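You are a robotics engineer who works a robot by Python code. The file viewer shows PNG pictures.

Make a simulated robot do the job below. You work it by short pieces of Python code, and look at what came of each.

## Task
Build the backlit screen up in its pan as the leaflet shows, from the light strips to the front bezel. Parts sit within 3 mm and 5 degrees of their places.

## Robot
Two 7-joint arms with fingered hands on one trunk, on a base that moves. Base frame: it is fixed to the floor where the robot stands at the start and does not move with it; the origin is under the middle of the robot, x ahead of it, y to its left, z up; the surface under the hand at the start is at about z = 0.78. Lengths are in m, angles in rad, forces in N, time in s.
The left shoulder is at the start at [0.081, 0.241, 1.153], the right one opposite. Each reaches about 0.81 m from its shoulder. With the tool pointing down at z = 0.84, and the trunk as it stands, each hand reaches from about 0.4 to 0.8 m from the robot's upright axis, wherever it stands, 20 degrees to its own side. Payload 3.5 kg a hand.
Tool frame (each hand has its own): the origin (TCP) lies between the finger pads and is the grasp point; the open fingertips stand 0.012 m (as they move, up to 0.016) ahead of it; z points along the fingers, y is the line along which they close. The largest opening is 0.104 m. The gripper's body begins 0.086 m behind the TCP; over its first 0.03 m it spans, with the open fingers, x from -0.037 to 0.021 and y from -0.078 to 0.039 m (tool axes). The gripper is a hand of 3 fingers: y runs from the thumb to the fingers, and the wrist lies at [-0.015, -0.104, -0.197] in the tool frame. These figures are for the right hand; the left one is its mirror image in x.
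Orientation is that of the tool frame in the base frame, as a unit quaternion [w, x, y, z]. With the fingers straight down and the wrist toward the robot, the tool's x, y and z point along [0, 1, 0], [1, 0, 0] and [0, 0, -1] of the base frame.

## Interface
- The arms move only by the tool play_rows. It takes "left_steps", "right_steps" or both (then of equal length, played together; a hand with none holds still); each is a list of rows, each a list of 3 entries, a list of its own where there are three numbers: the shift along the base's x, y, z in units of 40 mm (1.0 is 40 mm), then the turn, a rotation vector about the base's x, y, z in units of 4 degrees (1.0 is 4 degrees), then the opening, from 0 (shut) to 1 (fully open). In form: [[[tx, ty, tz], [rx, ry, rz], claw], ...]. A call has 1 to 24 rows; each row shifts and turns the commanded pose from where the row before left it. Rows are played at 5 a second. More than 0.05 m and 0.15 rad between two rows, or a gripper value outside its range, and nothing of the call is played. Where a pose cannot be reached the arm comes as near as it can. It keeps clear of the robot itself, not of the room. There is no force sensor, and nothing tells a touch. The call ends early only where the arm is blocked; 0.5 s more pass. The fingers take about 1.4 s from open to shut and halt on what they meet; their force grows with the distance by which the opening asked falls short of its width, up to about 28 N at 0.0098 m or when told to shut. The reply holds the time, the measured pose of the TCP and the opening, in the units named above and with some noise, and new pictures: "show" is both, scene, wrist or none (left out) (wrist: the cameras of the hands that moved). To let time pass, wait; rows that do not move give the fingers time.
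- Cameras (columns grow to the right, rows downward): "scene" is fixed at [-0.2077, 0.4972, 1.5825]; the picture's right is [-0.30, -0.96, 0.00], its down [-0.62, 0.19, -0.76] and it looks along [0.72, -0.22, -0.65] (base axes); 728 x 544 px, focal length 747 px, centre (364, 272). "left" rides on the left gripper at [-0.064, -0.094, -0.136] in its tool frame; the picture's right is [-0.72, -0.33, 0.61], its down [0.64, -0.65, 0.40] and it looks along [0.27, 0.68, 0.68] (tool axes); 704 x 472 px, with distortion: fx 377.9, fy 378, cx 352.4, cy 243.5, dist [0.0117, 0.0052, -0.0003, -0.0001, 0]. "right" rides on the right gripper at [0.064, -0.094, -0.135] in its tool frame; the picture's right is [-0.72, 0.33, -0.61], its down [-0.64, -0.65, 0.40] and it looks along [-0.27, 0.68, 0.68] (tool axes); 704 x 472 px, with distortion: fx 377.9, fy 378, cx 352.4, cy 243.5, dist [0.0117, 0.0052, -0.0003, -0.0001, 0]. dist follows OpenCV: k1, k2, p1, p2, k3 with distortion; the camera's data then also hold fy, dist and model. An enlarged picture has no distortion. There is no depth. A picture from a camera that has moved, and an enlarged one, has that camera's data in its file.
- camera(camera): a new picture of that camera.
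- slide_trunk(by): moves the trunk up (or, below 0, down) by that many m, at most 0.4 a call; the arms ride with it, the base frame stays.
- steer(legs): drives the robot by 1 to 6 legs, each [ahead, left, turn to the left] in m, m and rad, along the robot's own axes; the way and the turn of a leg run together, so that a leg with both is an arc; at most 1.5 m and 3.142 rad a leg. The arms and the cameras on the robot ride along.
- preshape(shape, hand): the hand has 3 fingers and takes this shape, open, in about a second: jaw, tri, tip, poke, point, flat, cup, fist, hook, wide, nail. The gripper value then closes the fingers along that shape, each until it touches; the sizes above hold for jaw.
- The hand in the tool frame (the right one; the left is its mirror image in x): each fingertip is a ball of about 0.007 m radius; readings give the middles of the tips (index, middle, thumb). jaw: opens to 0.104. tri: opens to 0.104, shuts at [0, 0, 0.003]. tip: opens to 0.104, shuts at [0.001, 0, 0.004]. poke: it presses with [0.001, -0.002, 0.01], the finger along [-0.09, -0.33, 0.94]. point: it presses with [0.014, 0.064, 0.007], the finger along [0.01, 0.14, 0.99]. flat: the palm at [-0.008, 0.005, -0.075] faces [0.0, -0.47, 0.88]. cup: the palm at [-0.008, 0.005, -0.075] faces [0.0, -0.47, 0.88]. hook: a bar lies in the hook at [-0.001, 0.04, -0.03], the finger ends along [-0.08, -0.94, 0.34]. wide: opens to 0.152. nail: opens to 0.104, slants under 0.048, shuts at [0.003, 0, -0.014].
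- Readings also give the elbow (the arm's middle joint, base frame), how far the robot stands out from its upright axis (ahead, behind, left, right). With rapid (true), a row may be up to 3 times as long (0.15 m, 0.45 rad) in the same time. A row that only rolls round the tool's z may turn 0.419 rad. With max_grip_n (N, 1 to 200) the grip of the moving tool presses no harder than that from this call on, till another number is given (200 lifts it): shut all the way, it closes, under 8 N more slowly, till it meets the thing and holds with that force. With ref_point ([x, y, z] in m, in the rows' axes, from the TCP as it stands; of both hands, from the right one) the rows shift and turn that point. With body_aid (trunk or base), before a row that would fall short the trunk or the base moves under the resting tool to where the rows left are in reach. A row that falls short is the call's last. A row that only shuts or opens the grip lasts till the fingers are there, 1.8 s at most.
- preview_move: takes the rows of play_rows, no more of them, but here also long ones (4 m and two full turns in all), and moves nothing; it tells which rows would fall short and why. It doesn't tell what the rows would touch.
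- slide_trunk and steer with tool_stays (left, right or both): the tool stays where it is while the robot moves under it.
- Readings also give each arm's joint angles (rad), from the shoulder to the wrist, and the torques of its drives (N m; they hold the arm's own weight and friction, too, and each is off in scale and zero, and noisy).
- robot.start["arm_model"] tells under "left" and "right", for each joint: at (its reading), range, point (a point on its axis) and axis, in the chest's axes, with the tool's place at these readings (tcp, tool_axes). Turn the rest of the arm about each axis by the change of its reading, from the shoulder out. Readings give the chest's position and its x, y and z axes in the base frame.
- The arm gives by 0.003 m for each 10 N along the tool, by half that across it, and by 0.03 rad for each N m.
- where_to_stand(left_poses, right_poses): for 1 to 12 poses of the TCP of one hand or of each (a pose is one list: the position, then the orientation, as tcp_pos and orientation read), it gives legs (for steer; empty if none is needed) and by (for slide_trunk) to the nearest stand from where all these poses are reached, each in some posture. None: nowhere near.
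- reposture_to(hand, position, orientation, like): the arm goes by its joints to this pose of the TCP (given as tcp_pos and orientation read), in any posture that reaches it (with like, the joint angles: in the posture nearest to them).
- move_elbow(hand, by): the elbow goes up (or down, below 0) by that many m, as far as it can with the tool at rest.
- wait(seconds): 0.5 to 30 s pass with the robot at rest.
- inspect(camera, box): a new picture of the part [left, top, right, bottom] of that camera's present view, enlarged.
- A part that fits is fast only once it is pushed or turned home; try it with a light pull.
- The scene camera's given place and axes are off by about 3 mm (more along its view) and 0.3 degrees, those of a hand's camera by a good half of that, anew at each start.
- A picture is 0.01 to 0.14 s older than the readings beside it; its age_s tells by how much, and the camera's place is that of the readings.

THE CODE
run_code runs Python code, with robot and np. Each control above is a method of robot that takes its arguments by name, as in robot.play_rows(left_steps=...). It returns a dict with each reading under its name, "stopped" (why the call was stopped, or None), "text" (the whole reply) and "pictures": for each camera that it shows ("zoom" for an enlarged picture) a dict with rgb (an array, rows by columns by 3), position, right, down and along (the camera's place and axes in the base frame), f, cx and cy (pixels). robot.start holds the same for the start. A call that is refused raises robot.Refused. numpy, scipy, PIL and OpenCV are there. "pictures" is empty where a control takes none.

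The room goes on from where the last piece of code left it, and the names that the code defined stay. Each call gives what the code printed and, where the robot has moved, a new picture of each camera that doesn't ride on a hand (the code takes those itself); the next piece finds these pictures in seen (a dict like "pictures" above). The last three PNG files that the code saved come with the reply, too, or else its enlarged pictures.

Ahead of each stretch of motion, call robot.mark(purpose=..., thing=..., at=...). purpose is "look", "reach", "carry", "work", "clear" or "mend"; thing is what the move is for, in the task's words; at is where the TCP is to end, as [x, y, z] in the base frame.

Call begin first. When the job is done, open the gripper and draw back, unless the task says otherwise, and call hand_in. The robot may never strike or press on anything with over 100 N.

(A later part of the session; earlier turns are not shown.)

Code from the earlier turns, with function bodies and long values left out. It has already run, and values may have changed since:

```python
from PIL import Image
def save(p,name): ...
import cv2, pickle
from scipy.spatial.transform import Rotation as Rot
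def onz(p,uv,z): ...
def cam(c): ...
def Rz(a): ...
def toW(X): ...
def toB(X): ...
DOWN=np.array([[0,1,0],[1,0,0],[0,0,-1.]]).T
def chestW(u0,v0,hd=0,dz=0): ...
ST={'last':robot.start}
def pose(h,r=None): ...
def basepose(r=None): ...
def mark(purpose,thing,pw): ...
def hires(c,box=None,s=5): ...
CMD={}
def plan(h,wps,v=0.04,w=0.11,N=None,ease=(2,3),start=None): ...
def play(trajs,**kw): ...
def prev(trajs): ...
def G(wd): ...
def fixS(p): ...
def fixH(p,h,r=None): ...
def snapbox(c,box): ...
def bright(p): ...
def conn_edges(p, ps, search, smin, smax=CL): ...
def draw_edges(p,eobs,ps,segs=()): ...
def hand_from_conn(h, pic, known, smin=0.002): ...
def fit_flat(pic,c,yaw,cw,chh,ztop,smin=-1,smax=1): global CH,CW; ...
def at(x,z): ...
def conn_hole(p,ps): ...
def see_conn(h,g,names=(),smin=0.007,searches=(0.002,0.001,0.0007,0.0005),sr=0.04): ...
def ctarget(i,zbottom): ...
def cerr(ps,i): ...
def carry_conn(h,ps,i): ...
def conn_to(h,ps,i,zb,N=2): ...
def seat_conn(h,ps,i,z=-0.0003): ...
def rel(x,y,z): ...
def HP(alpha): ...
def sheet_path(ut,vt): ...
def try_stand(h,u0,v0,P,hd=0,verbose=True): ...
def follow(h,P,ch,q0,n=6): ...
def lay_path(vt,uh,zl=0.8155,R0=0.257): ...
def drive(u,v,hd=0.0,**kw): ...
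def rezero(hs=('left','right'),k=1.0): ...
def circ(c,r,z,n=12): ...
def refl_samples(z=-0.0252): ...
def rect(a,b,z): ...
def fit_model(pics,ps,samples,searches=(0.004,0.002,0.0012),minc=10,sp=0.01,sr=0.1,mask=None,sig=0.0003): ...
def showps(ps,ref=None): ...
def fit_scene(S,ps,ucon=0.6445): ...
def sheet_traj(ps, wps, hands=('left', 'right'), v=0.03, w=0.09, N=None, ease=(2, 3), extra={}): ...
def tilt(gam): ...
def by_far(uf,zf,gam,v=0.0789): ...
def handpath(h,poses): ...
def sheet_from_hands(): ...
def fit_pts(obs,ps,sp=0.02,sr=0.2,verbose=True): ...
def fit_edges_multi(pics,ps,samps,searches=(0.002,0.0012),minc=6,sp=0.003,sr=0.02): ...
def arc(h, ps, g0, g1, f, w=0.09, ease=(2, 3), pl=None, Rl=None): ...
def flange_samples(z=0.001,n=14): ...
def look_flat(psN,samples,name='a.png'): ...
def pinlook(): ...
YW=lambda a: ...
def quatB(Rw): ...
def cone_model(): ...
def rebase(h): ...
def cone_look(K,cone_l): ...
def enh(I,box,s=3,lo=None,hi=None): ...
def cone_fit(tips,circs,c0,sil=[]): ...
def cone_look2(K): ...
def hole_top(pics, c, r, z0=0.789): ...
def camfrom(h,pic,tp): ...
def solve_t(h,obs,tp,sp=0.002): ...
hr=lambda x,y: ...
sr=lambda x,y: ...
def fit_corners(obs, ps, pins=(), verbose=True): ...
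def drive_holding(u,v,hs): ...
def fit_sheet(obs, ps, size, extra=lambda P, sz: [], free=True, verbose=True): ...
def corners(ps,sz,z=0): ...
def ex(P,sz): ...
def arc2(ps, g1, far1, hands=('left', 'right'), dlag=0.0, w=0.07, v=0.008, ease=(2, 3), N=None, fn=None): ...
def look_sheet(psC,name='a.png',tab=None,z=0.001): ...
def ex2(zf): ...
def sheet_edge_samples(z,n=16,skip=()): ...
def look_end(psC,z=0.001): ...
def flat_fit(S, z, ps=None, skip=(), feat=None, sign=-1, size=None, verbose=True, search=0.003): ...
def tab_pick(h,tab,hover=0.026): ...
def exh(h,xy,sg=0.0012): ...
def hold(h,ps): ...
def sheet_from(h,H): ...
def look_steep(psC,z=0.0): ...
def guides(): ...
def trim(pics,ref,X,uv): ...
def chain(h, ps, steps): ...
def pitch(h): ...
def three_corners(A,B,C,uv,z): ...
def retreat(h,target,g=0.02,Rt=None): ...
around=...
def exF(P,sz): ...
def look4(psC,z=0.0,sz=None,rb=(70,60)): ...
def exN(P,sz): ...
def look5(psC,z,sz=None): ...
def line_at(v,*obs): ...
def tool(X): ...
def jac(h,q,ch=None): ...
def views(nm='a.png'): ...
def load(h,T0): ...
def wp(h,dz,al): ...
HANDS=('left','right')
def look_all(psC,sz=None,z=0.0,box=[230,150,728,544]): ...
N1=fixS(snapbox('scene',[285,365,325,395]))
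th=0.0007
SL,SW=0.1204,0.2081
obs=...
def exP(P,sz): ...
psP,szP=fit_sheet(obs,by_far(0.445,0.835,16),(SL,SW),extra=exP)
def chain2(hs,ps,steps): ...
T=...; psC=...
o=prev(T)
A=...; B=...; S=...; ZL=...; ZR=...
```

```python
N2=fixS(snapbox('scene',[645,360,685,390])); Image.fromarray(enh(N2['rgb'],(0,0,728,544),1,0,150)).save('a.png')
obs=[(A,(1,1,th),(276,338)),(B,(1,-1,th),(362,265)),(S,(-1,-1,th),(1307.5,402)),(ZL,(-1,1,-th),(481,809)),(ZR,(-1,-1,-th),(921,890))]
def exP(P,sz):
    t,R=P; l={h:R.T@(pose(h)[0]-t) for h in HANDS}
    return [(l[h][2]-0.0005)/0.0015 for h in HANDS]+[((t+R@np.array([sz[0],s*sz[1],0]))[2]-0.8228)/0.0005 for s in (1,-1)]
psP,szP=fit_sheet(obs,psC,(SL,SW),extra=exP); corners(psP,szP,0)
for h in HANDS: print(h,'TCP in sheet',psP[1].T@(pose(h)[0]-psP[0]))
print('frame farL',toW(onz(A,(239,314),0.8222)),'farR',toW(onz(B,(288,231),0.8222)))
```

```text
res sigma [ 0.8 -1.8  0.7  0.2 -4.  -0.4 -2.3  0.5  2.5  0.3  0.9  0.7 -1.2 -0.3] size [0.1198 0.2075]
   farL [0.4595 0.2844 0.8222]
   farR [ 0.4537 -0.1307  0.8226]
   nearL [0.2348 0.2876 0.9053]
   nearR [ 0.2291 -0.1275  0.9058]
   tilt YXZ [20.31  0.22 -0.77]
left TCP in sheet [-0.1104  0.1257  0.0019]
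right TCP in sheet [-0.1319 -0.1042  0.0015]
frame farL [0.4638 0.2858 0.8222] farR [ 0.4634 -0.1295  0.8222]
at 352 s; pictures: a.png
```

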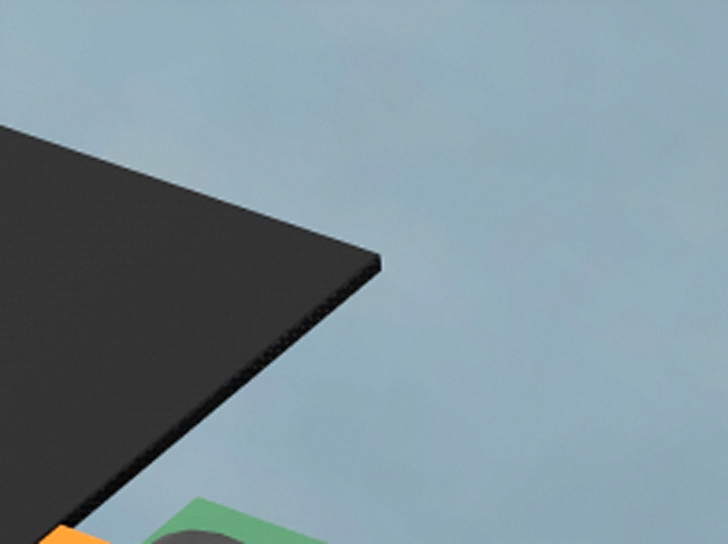

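```python
SL,SW=0.1203,0.208
obs=[(A,(1,1,th),(276,338)),(B,(1,-1,th),(362,265)),(N2,(-1,-1,th),(380,255)),(N2,(-1,-1,-th),(381,270))]
def exS(P,sz):
    t,R=P; l={h:R.T@(pose(h)[0]-t) for h in HANDS}
    return [(l[h][2]-0.0005)/0.0015 for h in HANDS]+[((t+R@np.array([sz[0],s*sz[1],0]))[2]-0.8229)/0.0007 for s in (1,-1)]
psP,szP=fit_sheet(obs,psC,(SL,SW),extra=exS,free=False); corners(psP,szP,0)
for h in HANDS: print(h,'TCP in sheet',psP[1].T@(pose(h)[0]-psP[0]))
ZRz=fixH(snapbox('right',[270,260,400,380]),'right'); ZLz=fixH(snapbox('left',[310,260,440,380]),'left')
Image.fromarray(np.hstack([enh(draw_edges(X,[],psP,rect(SL,SW,-th)),(0,0,704,474),1,0,160) for X in (ZLz,ZRz)])).save('a.png')
Image.fromarray(enh(draw_edges(S,[],psP,rect(SL,SW,th)),(0,0,1494,912),1,0,160)).save('b.png')
```

```text
res sigma [-0.3  0.2  0.5 -0.  -0.1 -0.2 -0.1 -0.1  0.6  0.6  0.5 -0.2] size [0.1203 0.208 ]
   farL [0.4585 0.2854 0.8232]
   farR [ 0.4538 -0.1306  0.8227]
   nearL [0.2328 0.2878 0.9066]
   nearR [ 0.2281 -0.1282  0.9061]
   tilt YXZ [20.27  0.29 -0.58]
left TCP in sheet [-0.1088  0.1259  0.0015]
right TCP in sheet [-0.1311 -0.1039  0.0014]
at 352 s; pictures: a.png, b.png
```

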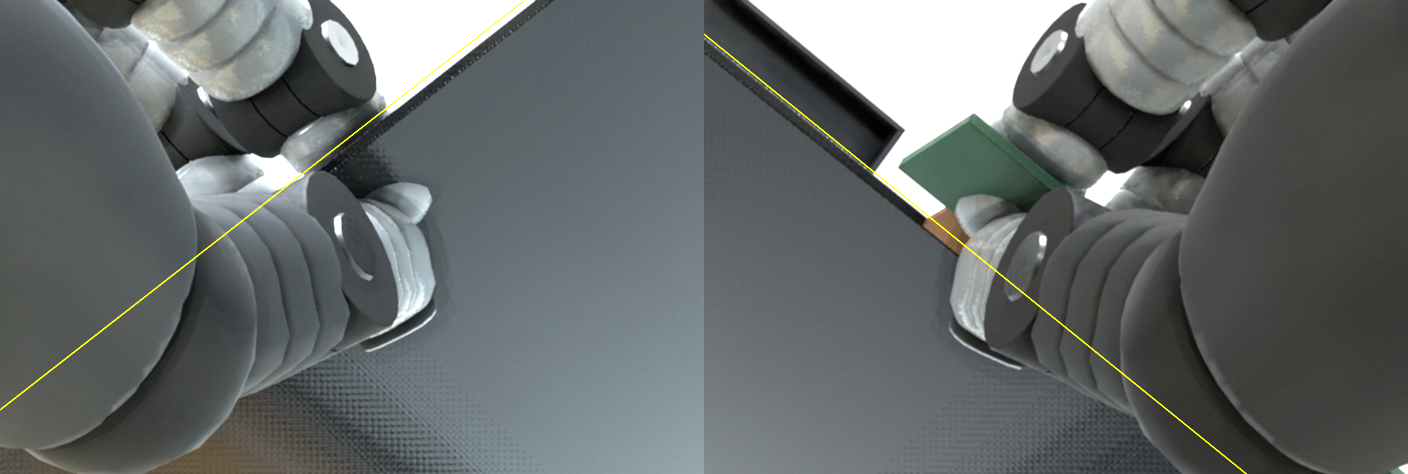

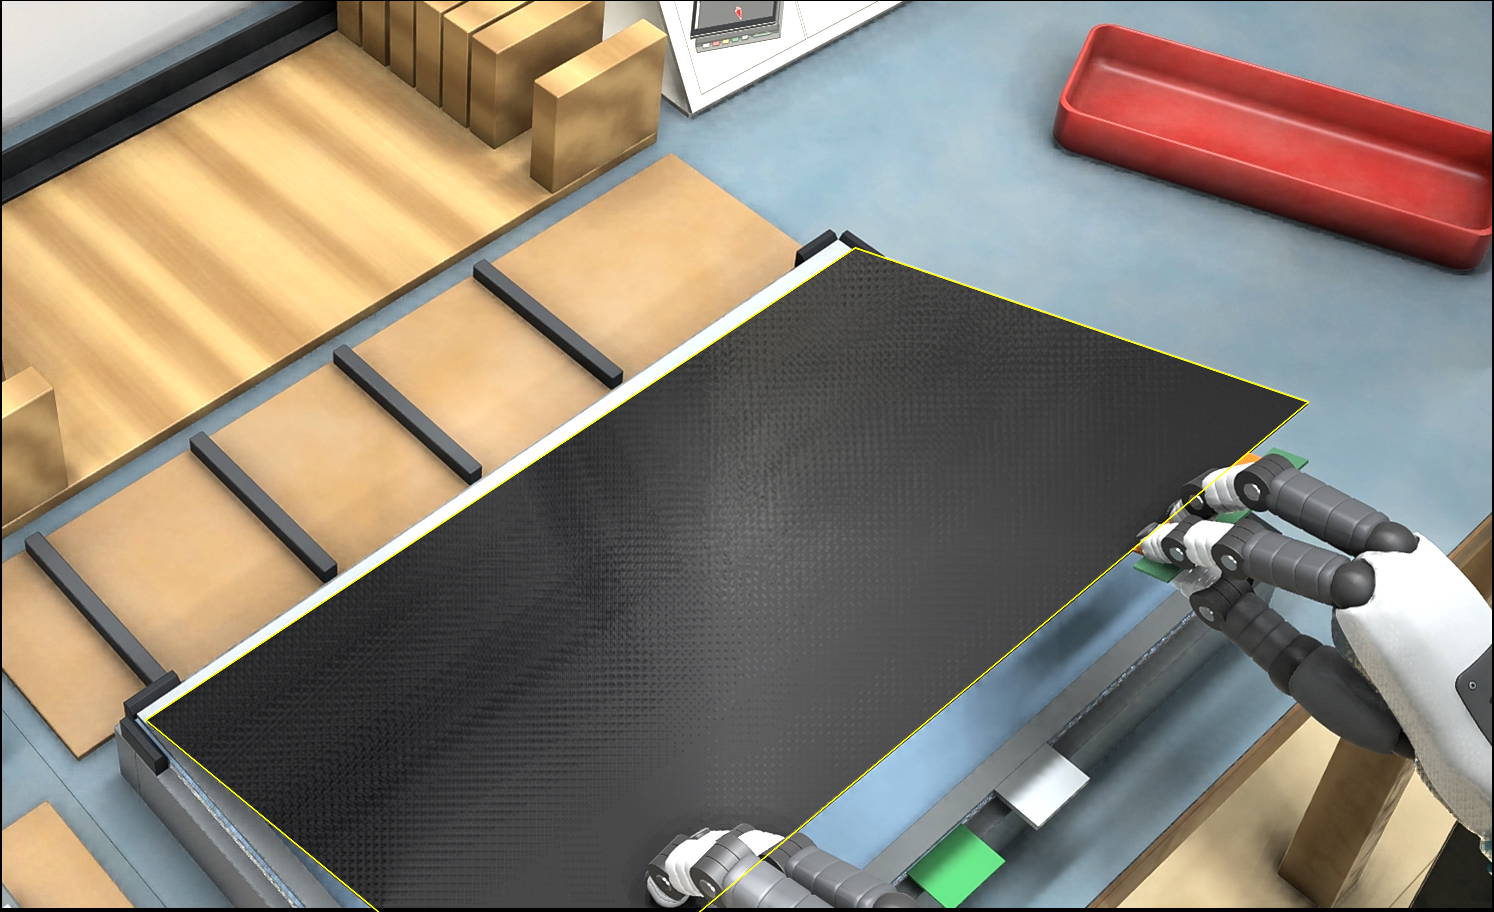

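```python
T,psC=arc2(psP,80.0,(0.4625,0.0792,0.8229),hands=HANDS,dlag=(80-69.7)-(75-pitch('right')),w=0.04,v=0.002,ease=(1,2))
print(len(T['left'])); play(T); print(pitch('left'),pitch('right'))
def lookP(psC):
    P=lambda x,y: psC[0]+psC[1]@np.array([x*SL,y*SW,th])
    A=fixS(snapbox('scene',[260,455,310,495])); B=fixS(snapbox('scene',[490,303,540,343])); N2=around('scene',P(-1,-1),50,40); S=fixS(hires('scene',[230,280,728,544],3))
    Image.fromarray(np.vstack([np.hstack([enh(draw_edges(X,[],psC,rect(SL,SW,th)),(0,0,728,544),1,0,150) for X in (A,B)]),np.hstack([enh(draw_edges(N2,[],psC,rect(SL,SW,th)),(0,0,728,544),1,0,150),cv2.resize(np.array(S['rgb']),(728,544))])])).save('a.png')
    return A,B,N2,S
A,B,N2,S=lookP(psC)
```

```text
6
left t=353.8 pos [0.2369 0.2051 0.8635] err mm [-1.  -0.4  0.7] deg [-0.31 -0.44  0.01] w 0.0 q [ 0.62  0.63 -1.36  1.7  -1.47 -1.36  2.07]
right t=353.8 pos [ 0.2163 -0.0255  0.8674] err mm [0.5 0.2 0.2] deg [ 0.07 -0.1   0.14] w 0.0 q [ 0.98  0.41 -1.9   1.67 -1.2  -1.72  1.96]
74.9738821846072 74.9738821846072
at 354 s; pictures: scene, a.png
```

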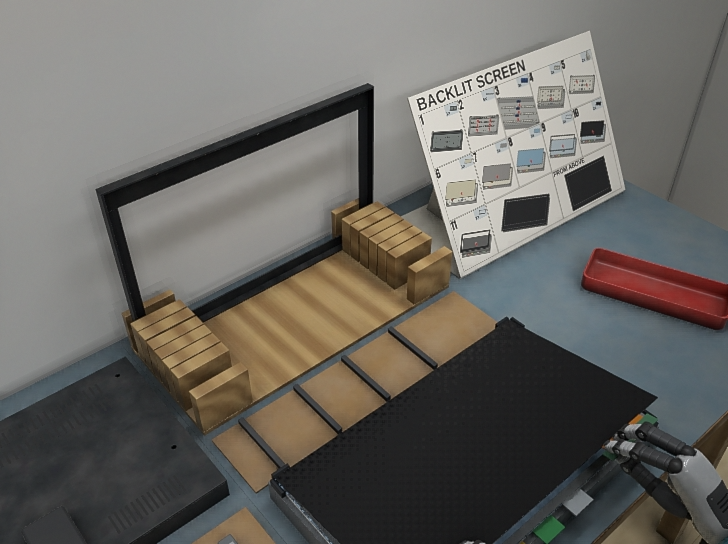

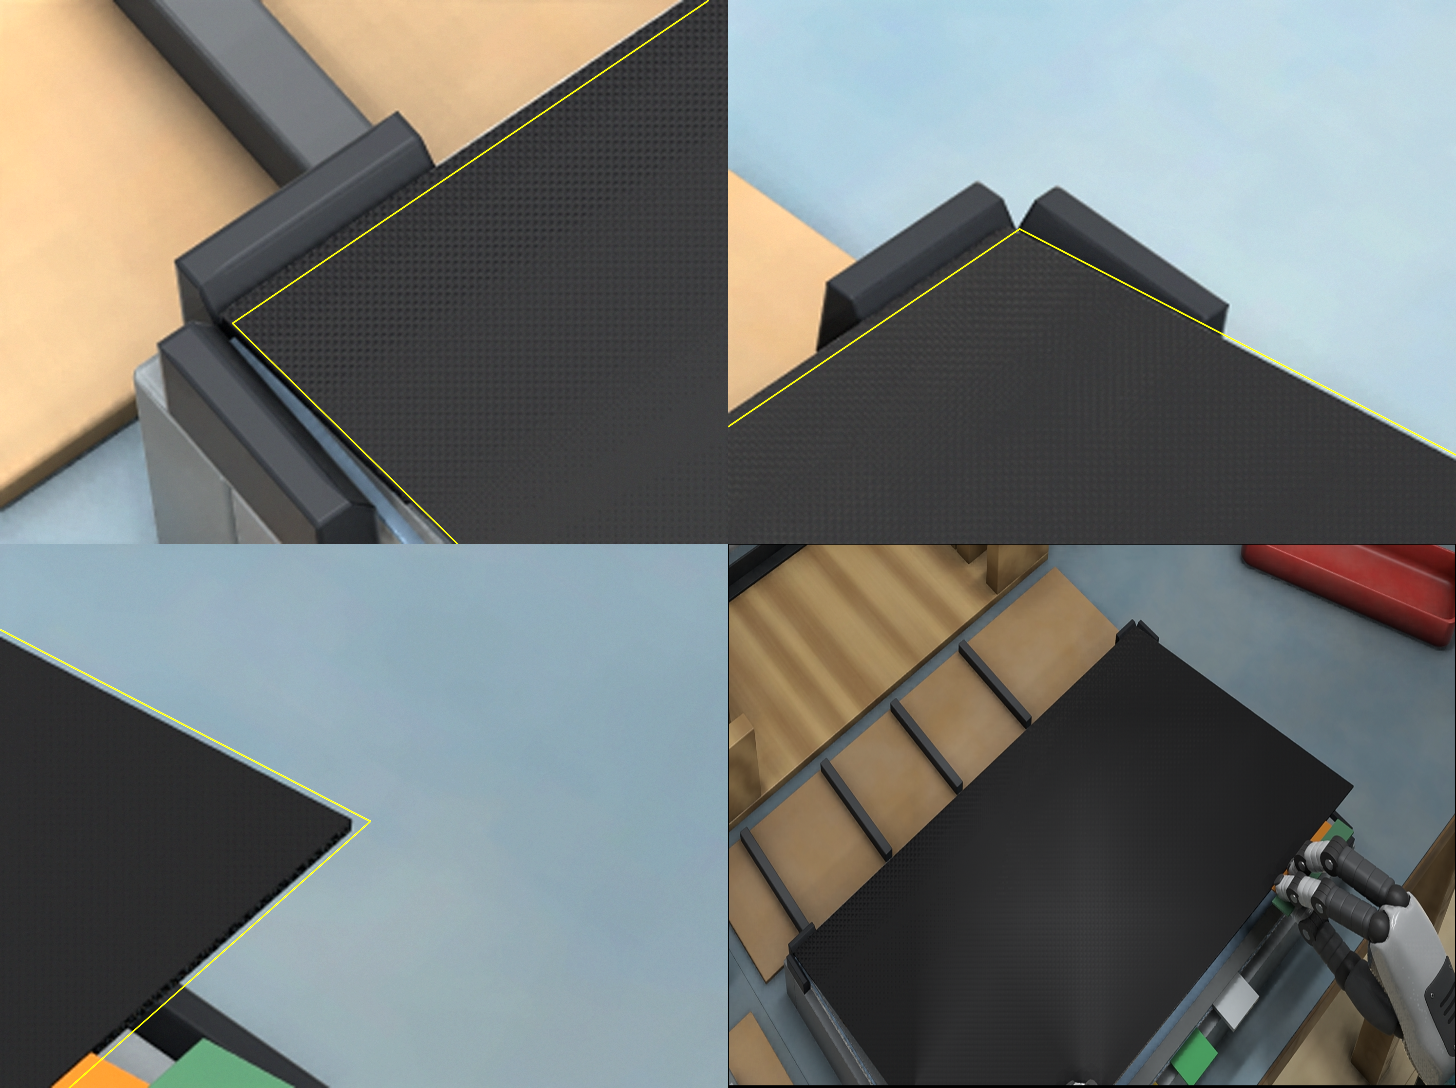

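```python
SB=fixS(hires('scene',[0,60,470,420],3)); save(SB,'a.png')
def ikchk(u0,al,dy,top=1.157):
    out=[]
    for h,s in (('left',1),('right',-1)):
        q0=[1.74,0.35,-0.96,1.02,0.84,-1.46,0.5] if h=='left' else [1.8,0.2,-1.2,0.9,0.95,-1.4,0.65]
        P=[(np.array([0.78,0.0775+s*dy,1.10]),HP(al)),(np.array([0.791,0.0775+s*dy,1.066]),HP(al)),(np.array([0.791,0.0775+s*dy,1.135]),HP(al)),(np.array([0.785,0.0775+s*dy,top]),HP(al))]
        o=follow(h,P,chestW(u0,0.0775),q0); out.append([(float(x[0][3]),float(x[1])) for x in o[1:]])
    return out
for u0 in (0.05,0.065,0.08):
    for al in (-5,0):
        for dy in (0.12,0.16): print(u0,al,dy,ikchk(u0,al,dy)[0])
```

```text
0.05 -5 0.12 [(0.38, 0.0147), (0.38, 0.033), (0.38, 0.034)]
0.05 -5 0.16 [(0.27, 0.006), (0.03, 0.0265), (0.03, 0.0276)]
0.05 0 0.12 [(0.54, 0.0), (0.41, 0.0137), (0.38, 0.0144)]
0.05 0 0.16 [(0.64, 0.0), (0.34, 0.0043), (0.31, 0.006)]
0.065 -5 0.12 [(0.44, 0.0), (0.06, 0.0166), (0.03, 0.0187)]
0.065 -5 0.16 [(0.57, 0.0), (0.03, 0.0109), (0.15, 0.0106)]
0.065 0 0.12 [(0.76, 0.0), (0.46, 0.0), (0.42, 0.0)]
0.065 0 0.16 [(0.83, 0.0), (0.59, 0.0), (0.56, 0.0)]
0.08 -5 0.12 [(0.7, 0.0), (0.23, 0.0), (0.26, 0.002)]
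0.08 -5 0.16 [(0.78, 0.0), (0.48, 0.0), (0.43, 0.0)]
0.08 0 0.12 [(0.92, 0.0), (0.71, 0.0), (0.69, 0.0)]
0.08 0 0.16 [(0.98, 0.0), (0.79, 0.0), (0.77, 0.0)]
at 354 s; pictures: a.png
```

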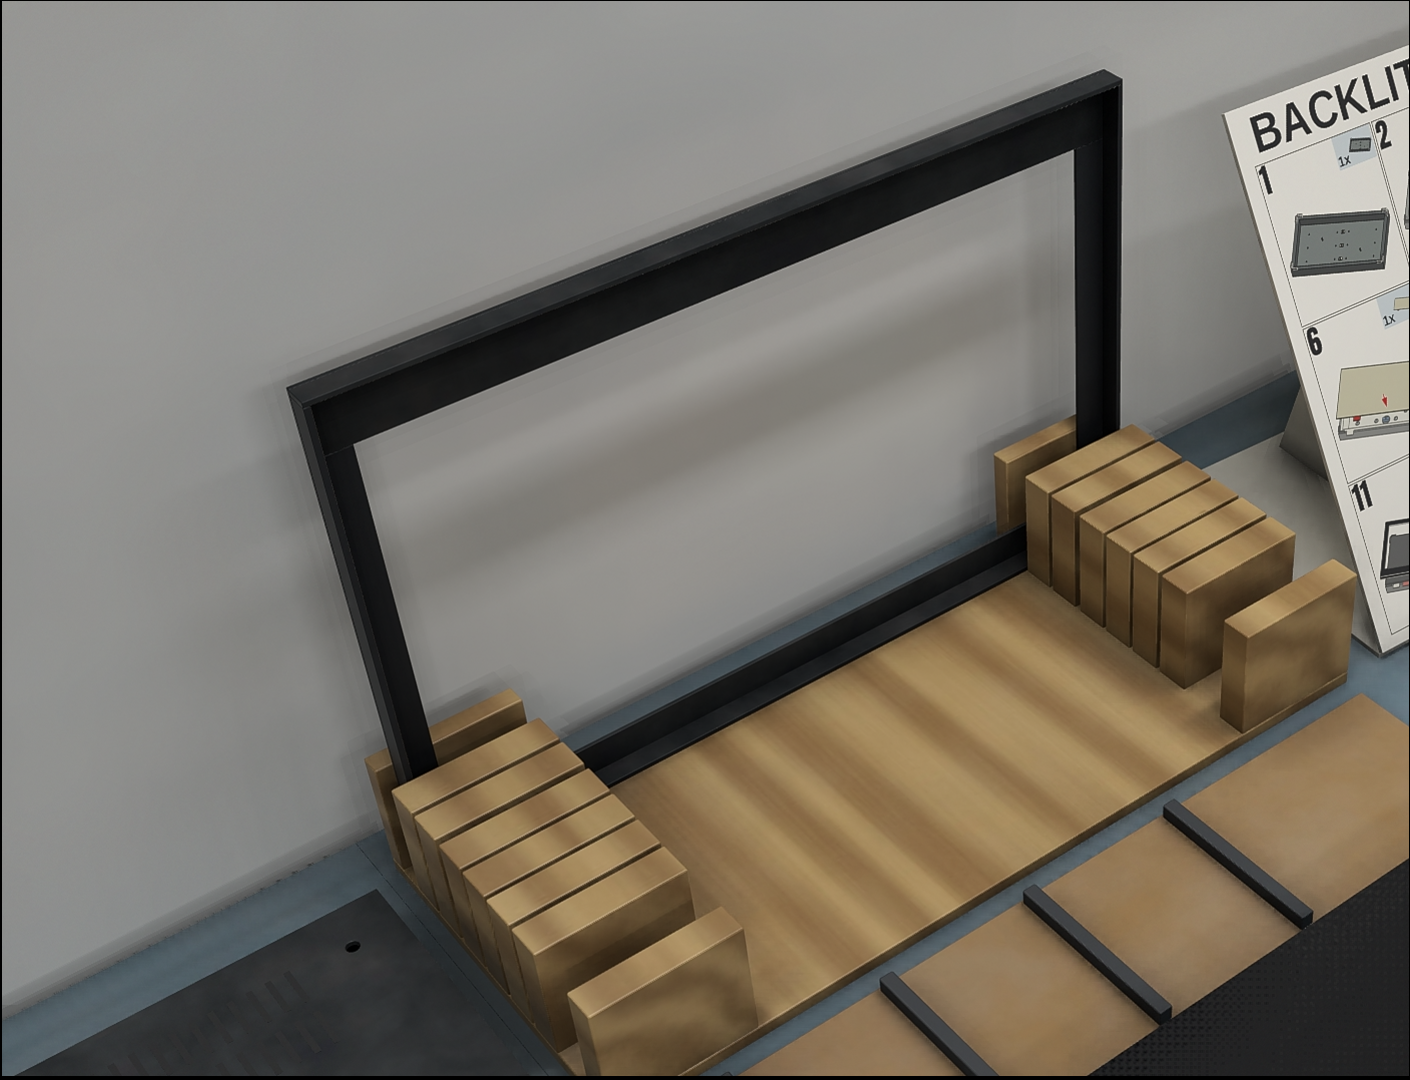

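```python
for n,uv in (('table back edge L',(3,1019)),('mid',(357,843)),('R',(1290,373))): print(n,np.round(toW(onz(SB,uv,0.78)),4))
Zb=fixS(snapbox('scene',[290,215,370,275])); Image.fromarray(enh(Zb['rgb'],(0,0,728,544),1,0,140)).save('a.png')
Zw=fixS(snapbox('scene',[60,320,160,395])); Image.fromarray(enh(Zw['rgb'],(0,0,728,544),1,20,180)).save('b.png')
Zr=fixS(cam('scene')); Image.fromarray(enh(hires('scene',[600,0,728,300],3)['rgb'],(0,0,384,900),1,20,200)).save('c.png')
```

```text
table back edge L [0.839  0.4883 0.78  ]
mid [0.8374 0.3125 0.78  ]
R [ 0.8365 -0.3337  0.78  ]
at 354 s; pictures: a.png, b.png, c.png
```

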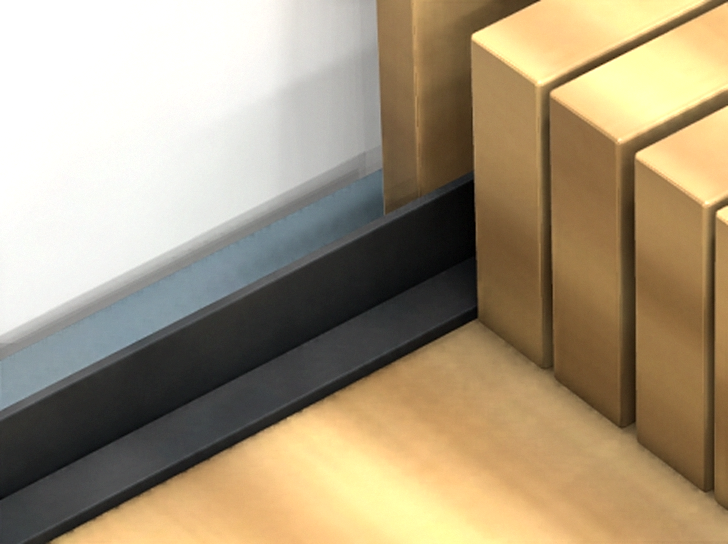

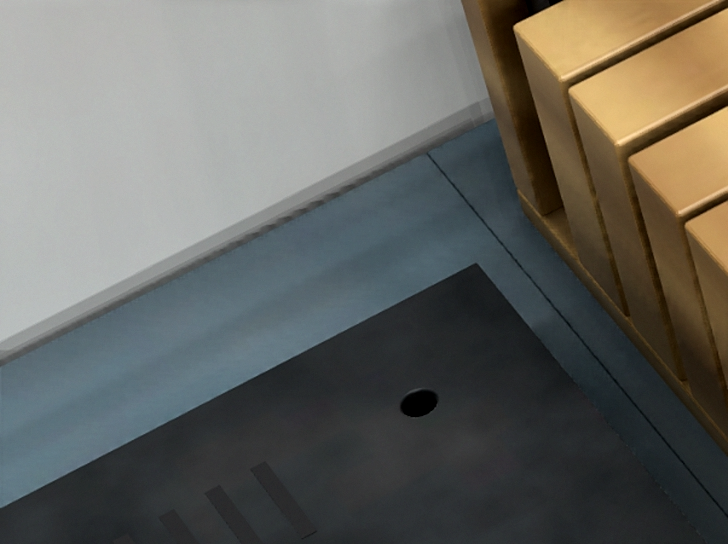

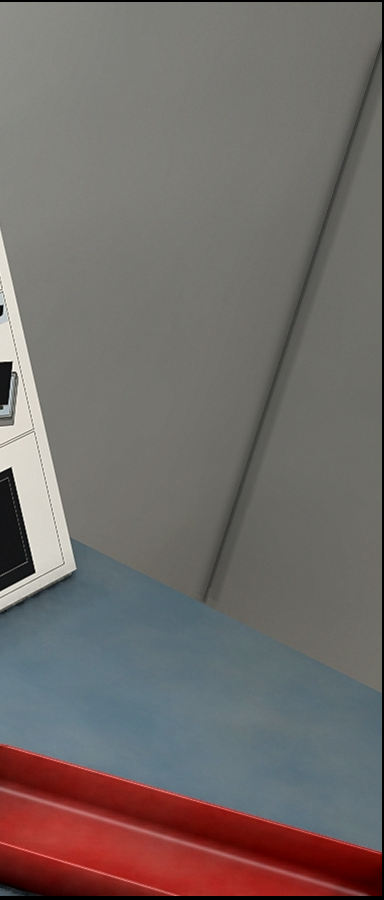

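```python
b=basepose()
for u in (0.791,0.82,0.85,0.9,1.0,1.1):
    L=[list(map(float,toB([u,0.0775+0.15,z])))+quatB(DOWN) for z in (1.066,1.157)]; R_=[list(map(float,toB([u,0.0775-0.15,z])))+quatB(DOWN) for z in (1.066,1.157)]
    try:
        o=robot.where_to_stand(left_poses=L,right_poses=R_); print(u,o['text'][:300].replace('\n',' | '))
    except robot.Refused as e: print(u,'refused',e)
print(b)
```

```text
0.791 legs: None | by: None
0.82 legs: None | by: None
0.85 legs: None | by: None
0.9 legs: None | by: None
1.0 legs: None | by: None
1.1 legs: None | by: None
(np.float64(-0.30136277534248374), np.float64(0.04906258898463958), np.float64(-0.011472925509892373))
at 354 s; pictures: scene
```

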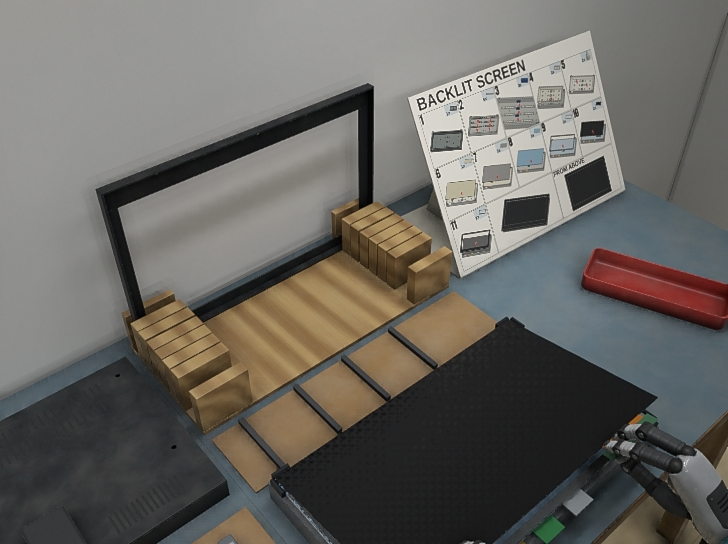

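```python
for u in (0.5,0.6,0.65,0.7,0.73,0.76):
    L=[list(map(float,toB([u,0.0775+0.15,z])))+quatB(DOWN) for z in (1.066,1.157)]; R_=[list(map(float,toB([u,0.0775-0.15,z])))+quatB(DOWN) for z in (1.066,1.157)]
    o=robot.where_to_stand(left_poses=L,right_poses=R_); print(u,o['text'][:300].replace('\n',' | '))
print([k for k in robot.start.keys()])
am=robot.start['arm_model']; print(type(am), list(am.keys()))
```

```text
0.5 legs: [[0.225, 0.0, 0.0]] | by: 0.0
0.6 legs: [[0.3, 0.0, 0.0]] | by: 0.0
0.65 legs: [[0.375, 0.075, 0.0]] | by: 0.0
0.7 legs: [[0.375, 0.075, 0.0]] | by: 0.0
0.73 legs: [[0.375, 0.075, 0.0]] | by: 0.0
0.76 legs: [[0.375, 0.075, 0.0]] | by: 0.0
['stopped', 'text', 'time', 'left_tcp_pos', 'left_orientation', 'left_grip_width', 'left_shape', 'left_fingertips', 'left_joint angles', 'left_joint torques', 'left_elbow', 'right_tcp_pos', 'right_orientation', 'right_grip_width', 'right_shape', 'right_fingertips', 'right_joint angles', 'right_joint torques', 'right_elbow', 'trunk travel left (down, up)', 'robot x, y, heading', 'stands out', 'chest position', 'chest axes', 'pictures', 'arm_model']
<class 'dict'> ['left', 'right']
at 354 s; pictures: scene
```

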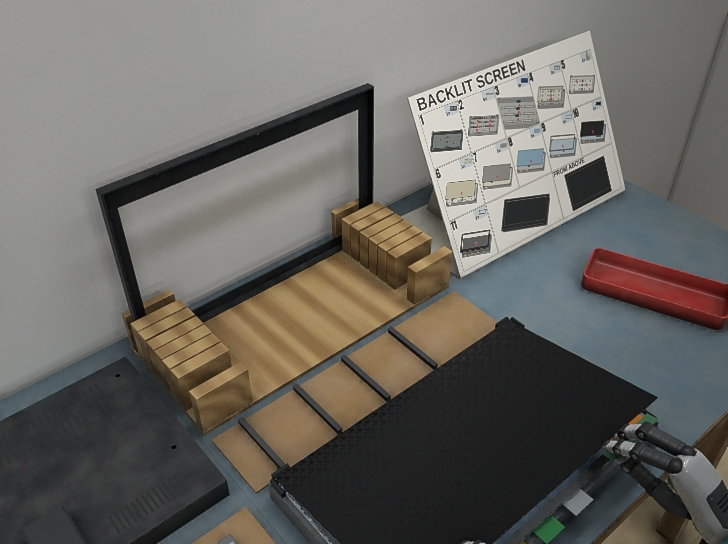

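```python
for du,dv in ((-0.5,0),(0.2,0.7),(0.2,-0.7)):
    L=[list(map(float,toB([du,dv+0.2,1.066])))+quatB(DOWN)]; R_=[list(map(float,toB([du,dv-0.1,1.066])))+quatB(DOWN)]
    o=robot.where_to_stand(left_poses=L,right_poses=R_); print(du,dv,o['text'][:300].replace('\n',' | '))
```

```text
-0.5 0 legs: [] | by: 0.0
0.2 0.7 legs: [[0.15, 0.375, 0.0]] | by: 0.0
0.2 -0.7 legs: [[0.225, -0.225, 0.0], [0.0, 0.0, -0.524]] | by: 0.0
at 354 s; pictures: scene
```

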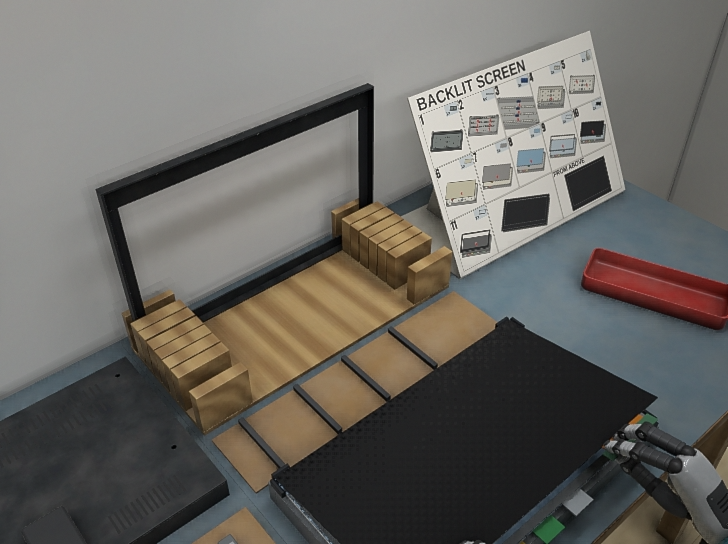

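```python
for du,dv in ((0.2,1.0),(0.2,1.3),(0.3,-1.0)):
    L=[list(map(float,toB([du,dv+0.2,1.066])))+quatB(DOWN)]; R_=[list(map(float,toB([du,dv-0.1,1.066])))+quatB(DOWN)]
    o=robot.where_to_stand(left_poses=L,right_poses=R_); print(du,dv,o['text'][:300].replace('\n',' | '))
for u in (0.775,0.785):
    L=[list(map(float,toB([u,0.0775+0.15,z])))+quatB(DOWN) for z in (1.066,)]; R_=[list(map(float,toB([u,0.0775-0.15,z])))+quatB(DOWN) for z in (1.066,)]
    o=robot.where_to_stand(left_poses=L,right_poses=R_); print(u,o['text'][:300].replace('\n',' | '))
```

```text
0.2 1.0 legs: [[0.15, 0.675, 0.0]] | by: 0.0
0.2 1.3 legs: [[0.15, 0.975, 0.0]] | by: 0.0
0.3 -1.0 legs: [[0.225, -1.05, 0.0]] | by: -0.1
0.775 legs: [[0.375, 0.075, 0.0]] | by: 0.0
0.785 legs: [[0.375, 0.075, 0.0]] | by: 0.0
at 354 s; pictures: scene
```

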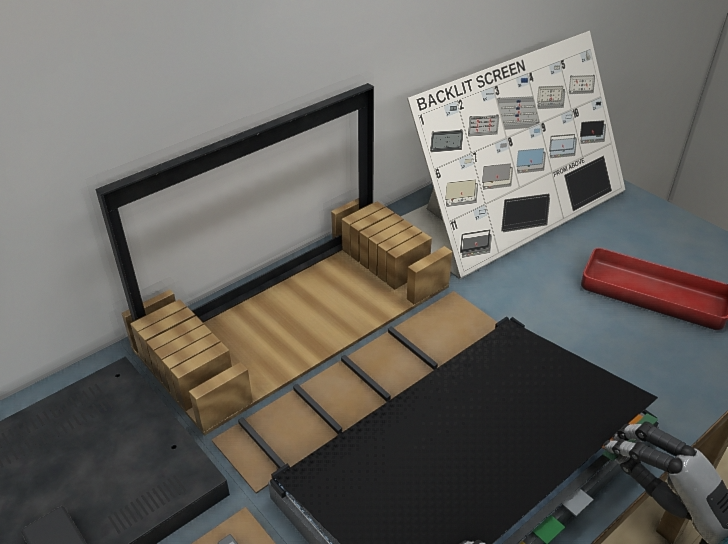

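```python
obs=[(A,(1,1,th),(226,311)),(B,(1,-1,th),(288,231)),(N2,(-1,-1,th),(351,274))]
psP,szP=fit_sheet(obs,psC,(SL,SW),extra=exS,free=False); corners(psP,szP,0)
b=basepose(); dyB=0.15; vB=0.0775
def pre_drive(Pw,u0,v0):
    # where a hand must be now so that it is at Pw after the drive to (u0,v0,0)
    b=basepose(); return np.array([b[0],b[1],0])+Rz(b[2])@(np.array(Pw)-[u0,v0,0]), Rz(b[2])
tgL,Rb=pre_drive([0.765,vB+dyB,1.10],0.07,vB)
p,R=CMD['left']; ax=psP[1][:,0]
trL=[(p,R,G(0.007)),(p,R,G(0.014))]+plan('left',[(p-ax*0.032,R,G(0.016),0.012),(np.array([0.195,p[1],0.94]),HP(55),G(0.022),0.04),(tgL,Rb@DOWN,G(0.026))],v=0.04,w=0.12,start=(p,R,G(0.014)),ease=(3,3))
TR,psC=arc2(psP,87.8,(0.4632,0.0789,0.8229),hands=('right',),dlag=(87.8-80)-(76.5-pitch('right')),w=0.025,ease=(2,3))
trR=[(CMD['right'][0],CMD['right'][1],0.0)]*6+TR['right']; n=max(len(trL),len(trR)); trL+=[trL[-1]]*(n-len(trL)); trR+=[trR[-1]]*(n-len(trR))
print(len(trL),len(TR['right']),np.round([t[0] for t in trL[:8]],3))
o=prev({'left':trL,'right':trR})
if 'every row' in o['text']:
    mark('carry','LCD panel',trR[-1][0])
    play({'left':trL,'right':trR}); HANDS=('right',); print(pitch('right'),ST['last']['right_fingertips'])
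    A,B,N2,S=lookP(psC)
```

```text
res sigma [-0.9 -0.2 -1.1 -0.7  2.   0.1  0.   0.4 -0.6 -1.4] size [0.1203 0.208 ]
   farL [0.4643 0.2869 0.8225]
   farR [ 0.4635 -0.1291  0.8219]
   nearL [0.2274 0.2874 0.8648]
   nearR [ 0.2266 -0.1286  0.8642]
   tilt YXZ [10.12  0.1  -0.1 ]
17 9 [[0.238 0.206 0.863]
 [0.238 0.206 0.863]
 [0.228 0.206 0.865]
 [0.21  0.206 0.87 ]
 [0.204 0.206 0.886]
 [0.2   0.206 0.909]
 [0.202 0.205 0.932]
 [0.214 0.204 0.953]]
every row is in reach
left fingertips at the last pose, as now bent (base frame): [[0.295, 0.325, 1.098], [0.29, 0.343, 1.098], [0.283, 0.327, 1.099]]
right fingertips at the last pose, as now bent (base frame): [[0.205, 0.068, 0.836], [0.212, 0.052, 0.837], [0.205, 0.06, 0.827]]
left t=358.4 pos [0.3943 0.192  1.1014] err mm [-1.   0.9  1.4] deg [-0.38  0.16  0.28] w 0.0259 q [ 1.69  0.23 -0.86  1.02  0.75 -1.58  0.53]
right t=358.4 pos [ 0.21   -0.0257  0.8328] err mm [-1.4  0.5 -0.6] deg [-0.12 -0.1  -0.01] w 0.0 q [ 0.92  0.36 -1.91  1.52 -1.25 -1.73  2.05]
76.61851411094028 [[0.0045, 0.0035, 0.0036], [-0.0094, 0.0041, 0.0023], [0.0011, -0.0066, 0.0018]]
at 358 s; pictures: scene, a.png
```

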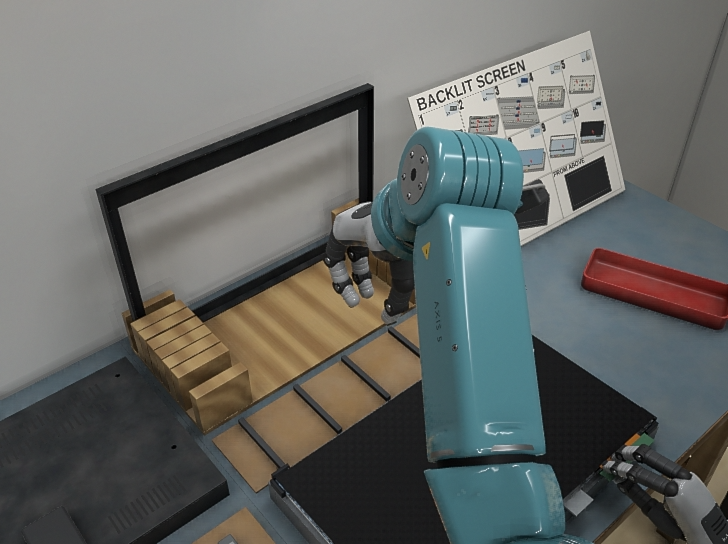

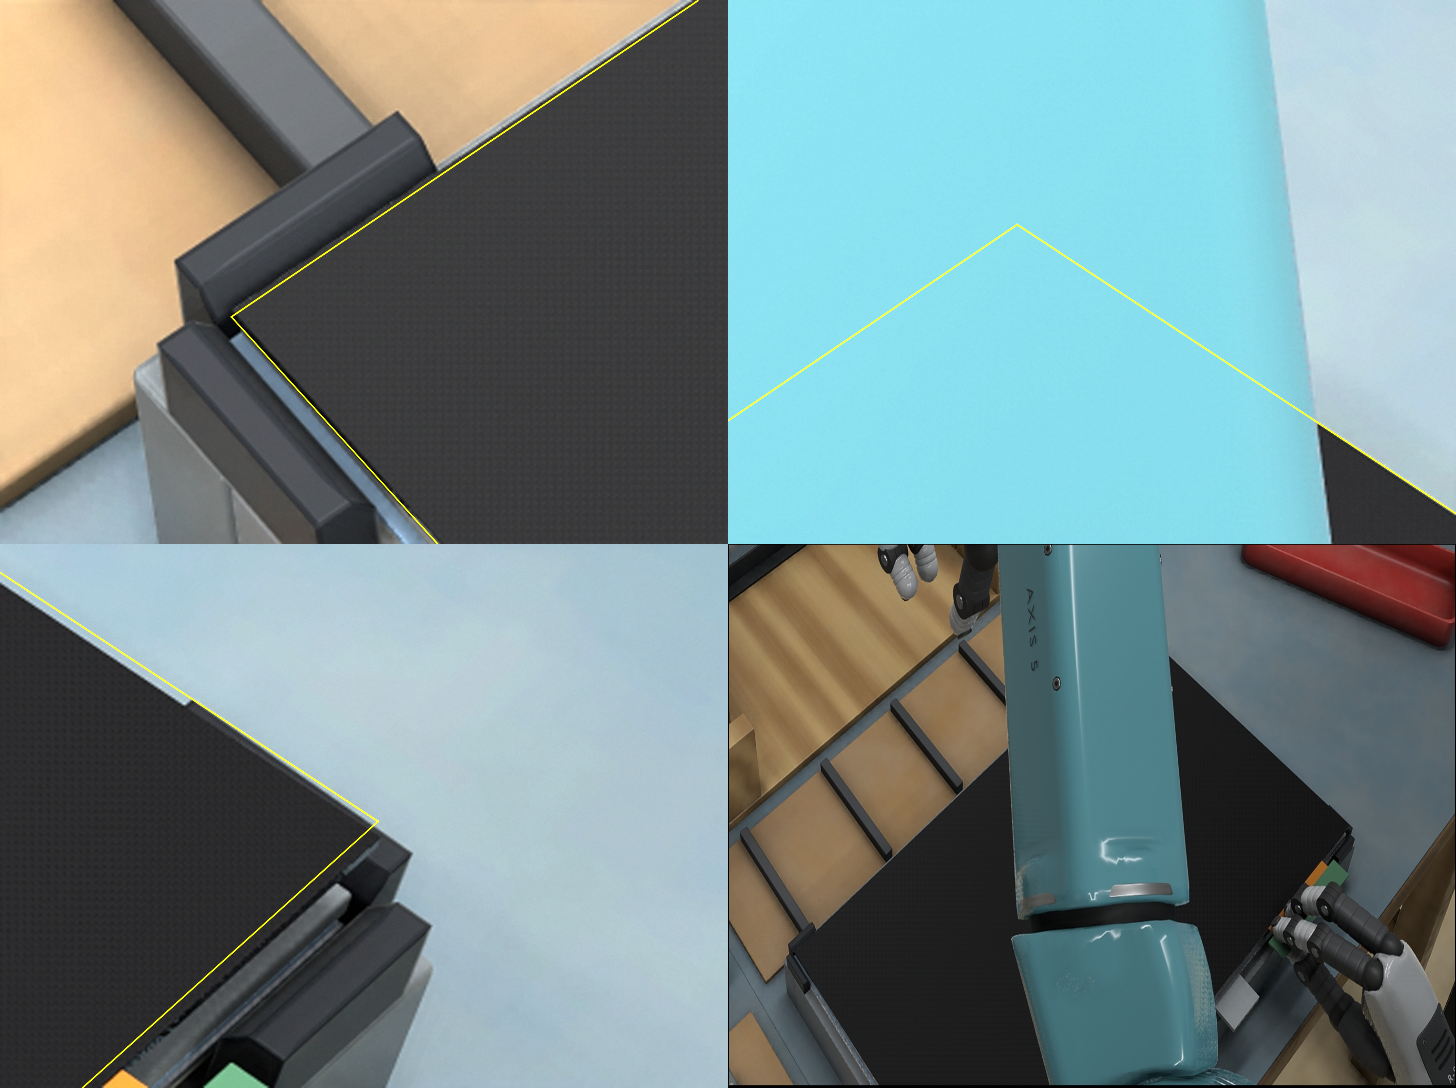

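```python
ZL=fixH(hires('left',[0,0,704,472],2),'left'); Image.fromarray(enh(draw_edges(ZL,[],psC,rect(SL,SW,th)),(0,0,1408,944),1,0,200)).save('a.png')
Image.fromarray(enh(N2['rgb'],(200,150,560,420),3,10,110)).save('b.png')
ZR=fixH(hires('right',[100,200,704,472],2),'right'); Image.fromarray(enh(draw_edges(ZR,[],psC,rect(SL,SW,-th)),(0,0,1208,544),1,0,160)).save('c.png')
```

```text
at 358 s; pictures: a.png, b.png, c.png
```

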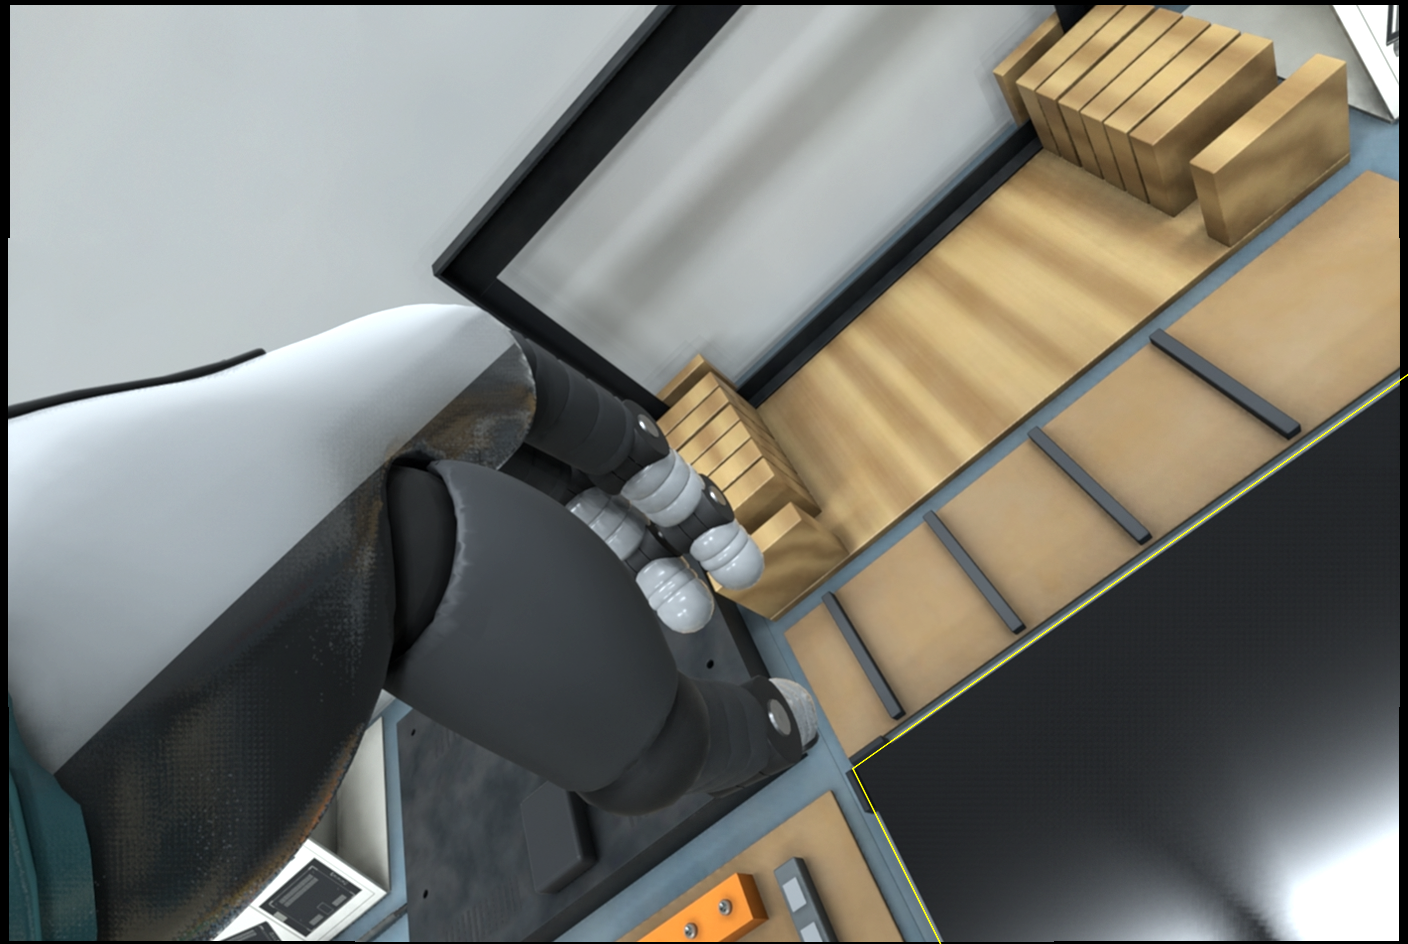

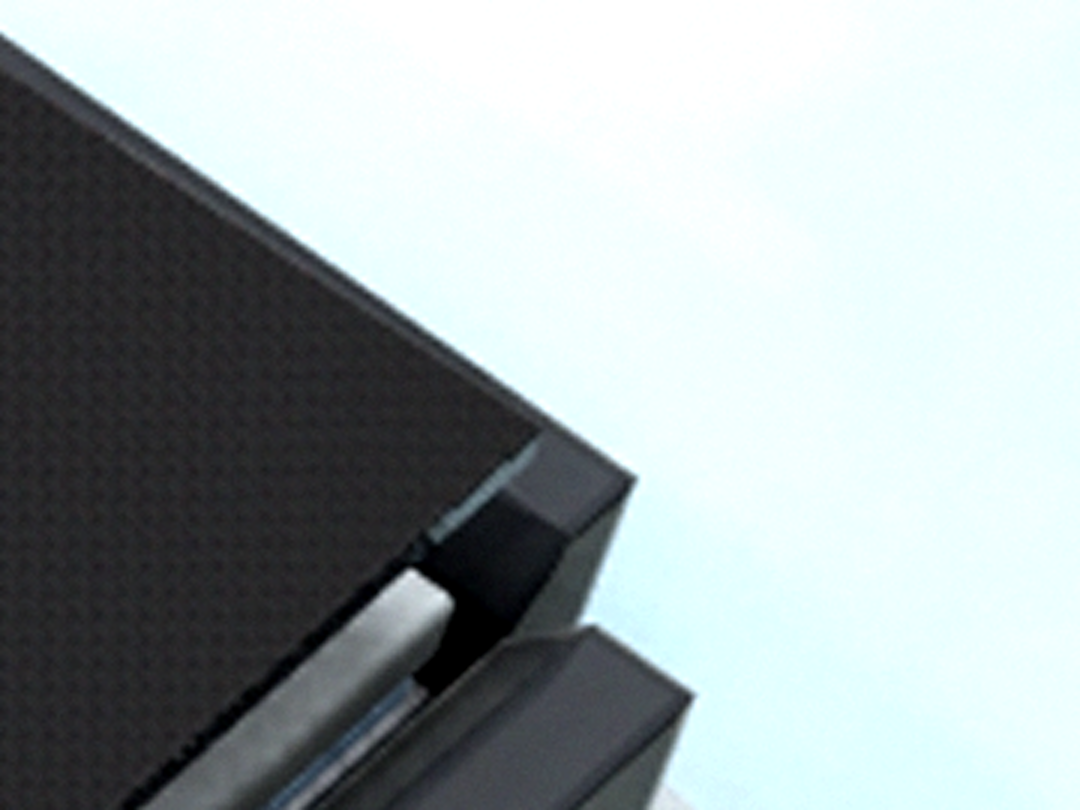

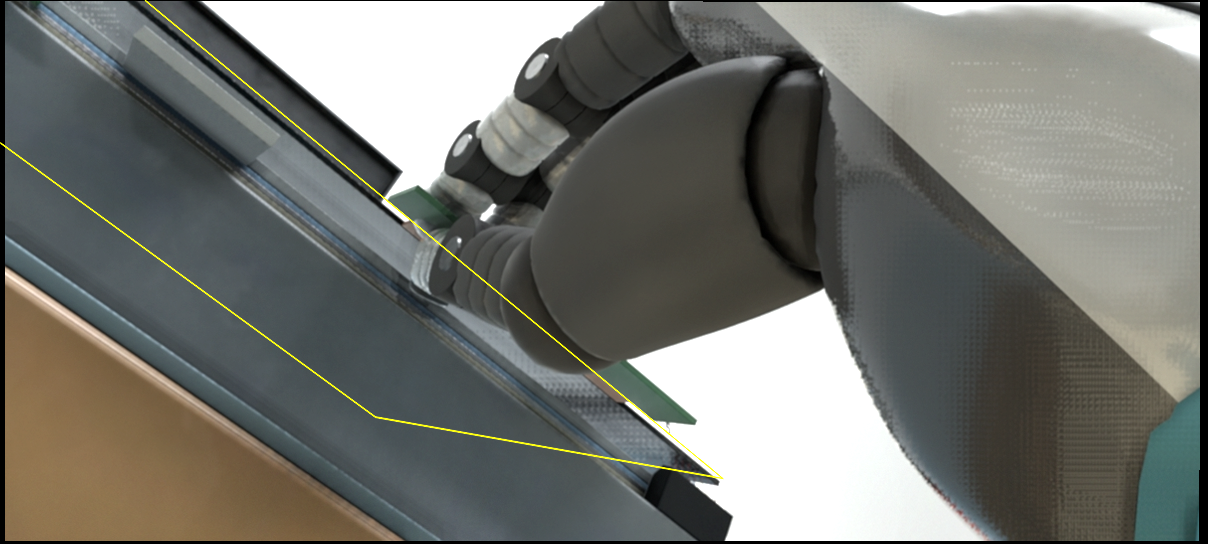

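```python
obs=[(A,(1,1,th),(233,313)),(N2,(-1,-1,th),(381.7,293.3)),(ZR,(-1,-1,-th),(717,484))]
def exS1(P,sz):
    t,R=P; l=R.T@(pose('right')[0]-t)
    return [(l[2]-0.001)/0.0015]+[((t+R@np.array([sz[0],s*sz[1],0]))[2]-0.8228)/0.0005 for s in (1,-1)]
psP,szP=fit_sheet(obs,psC,(SL,SW),extra=exS1,free=False); corners(psP,szP,0)
T,psC=arc2(psP,89.9,(0.4632,0.0789,0.8229),hands=('right',),dlag=1.5,w=0.02,v=0.002,ease=(1,2))
print(len(T['right']),T['right'][-1][0]-CMD['right'][0]); play(T)
A,B,N2,S=lookP(psC)
ZR=fixH(hires('right',[100,200,704,472],2),'right'); Image.fromarray(enh(ZR['rgb'],(0,0,1208,544),1,0,160)).save('c.png')
```

```text
res sigma [-1.   0.1 -2.3  0.1  3.2  0.3  0.7  0.  -0.1] size [0.1203 0.208 ]
   farL [0.4636 0.2868 0.8228]
   farR [ 0.4629 -0.1292  0.8228]
   nearL [0.2231 0.2872 0.8303]
   nearR [ 0.2224 -0.1288  0.8303]
   tilt YXZ [ 1.79  0.01 -0.1 ]
3 [-0.0001 -0.0003 -0.0073]
right t=359.3 pos [ 0.2104 -0.0261  0.8273] err mm [-1.   0.4  1.2] deg [-0.02 -0.34 -0.06] w 0.0 q [ 0.91  0.35 -1.91  1.48 -1.26 -1.73  2.08]
at 359 s; pictures: scene, a.png, c.png
```

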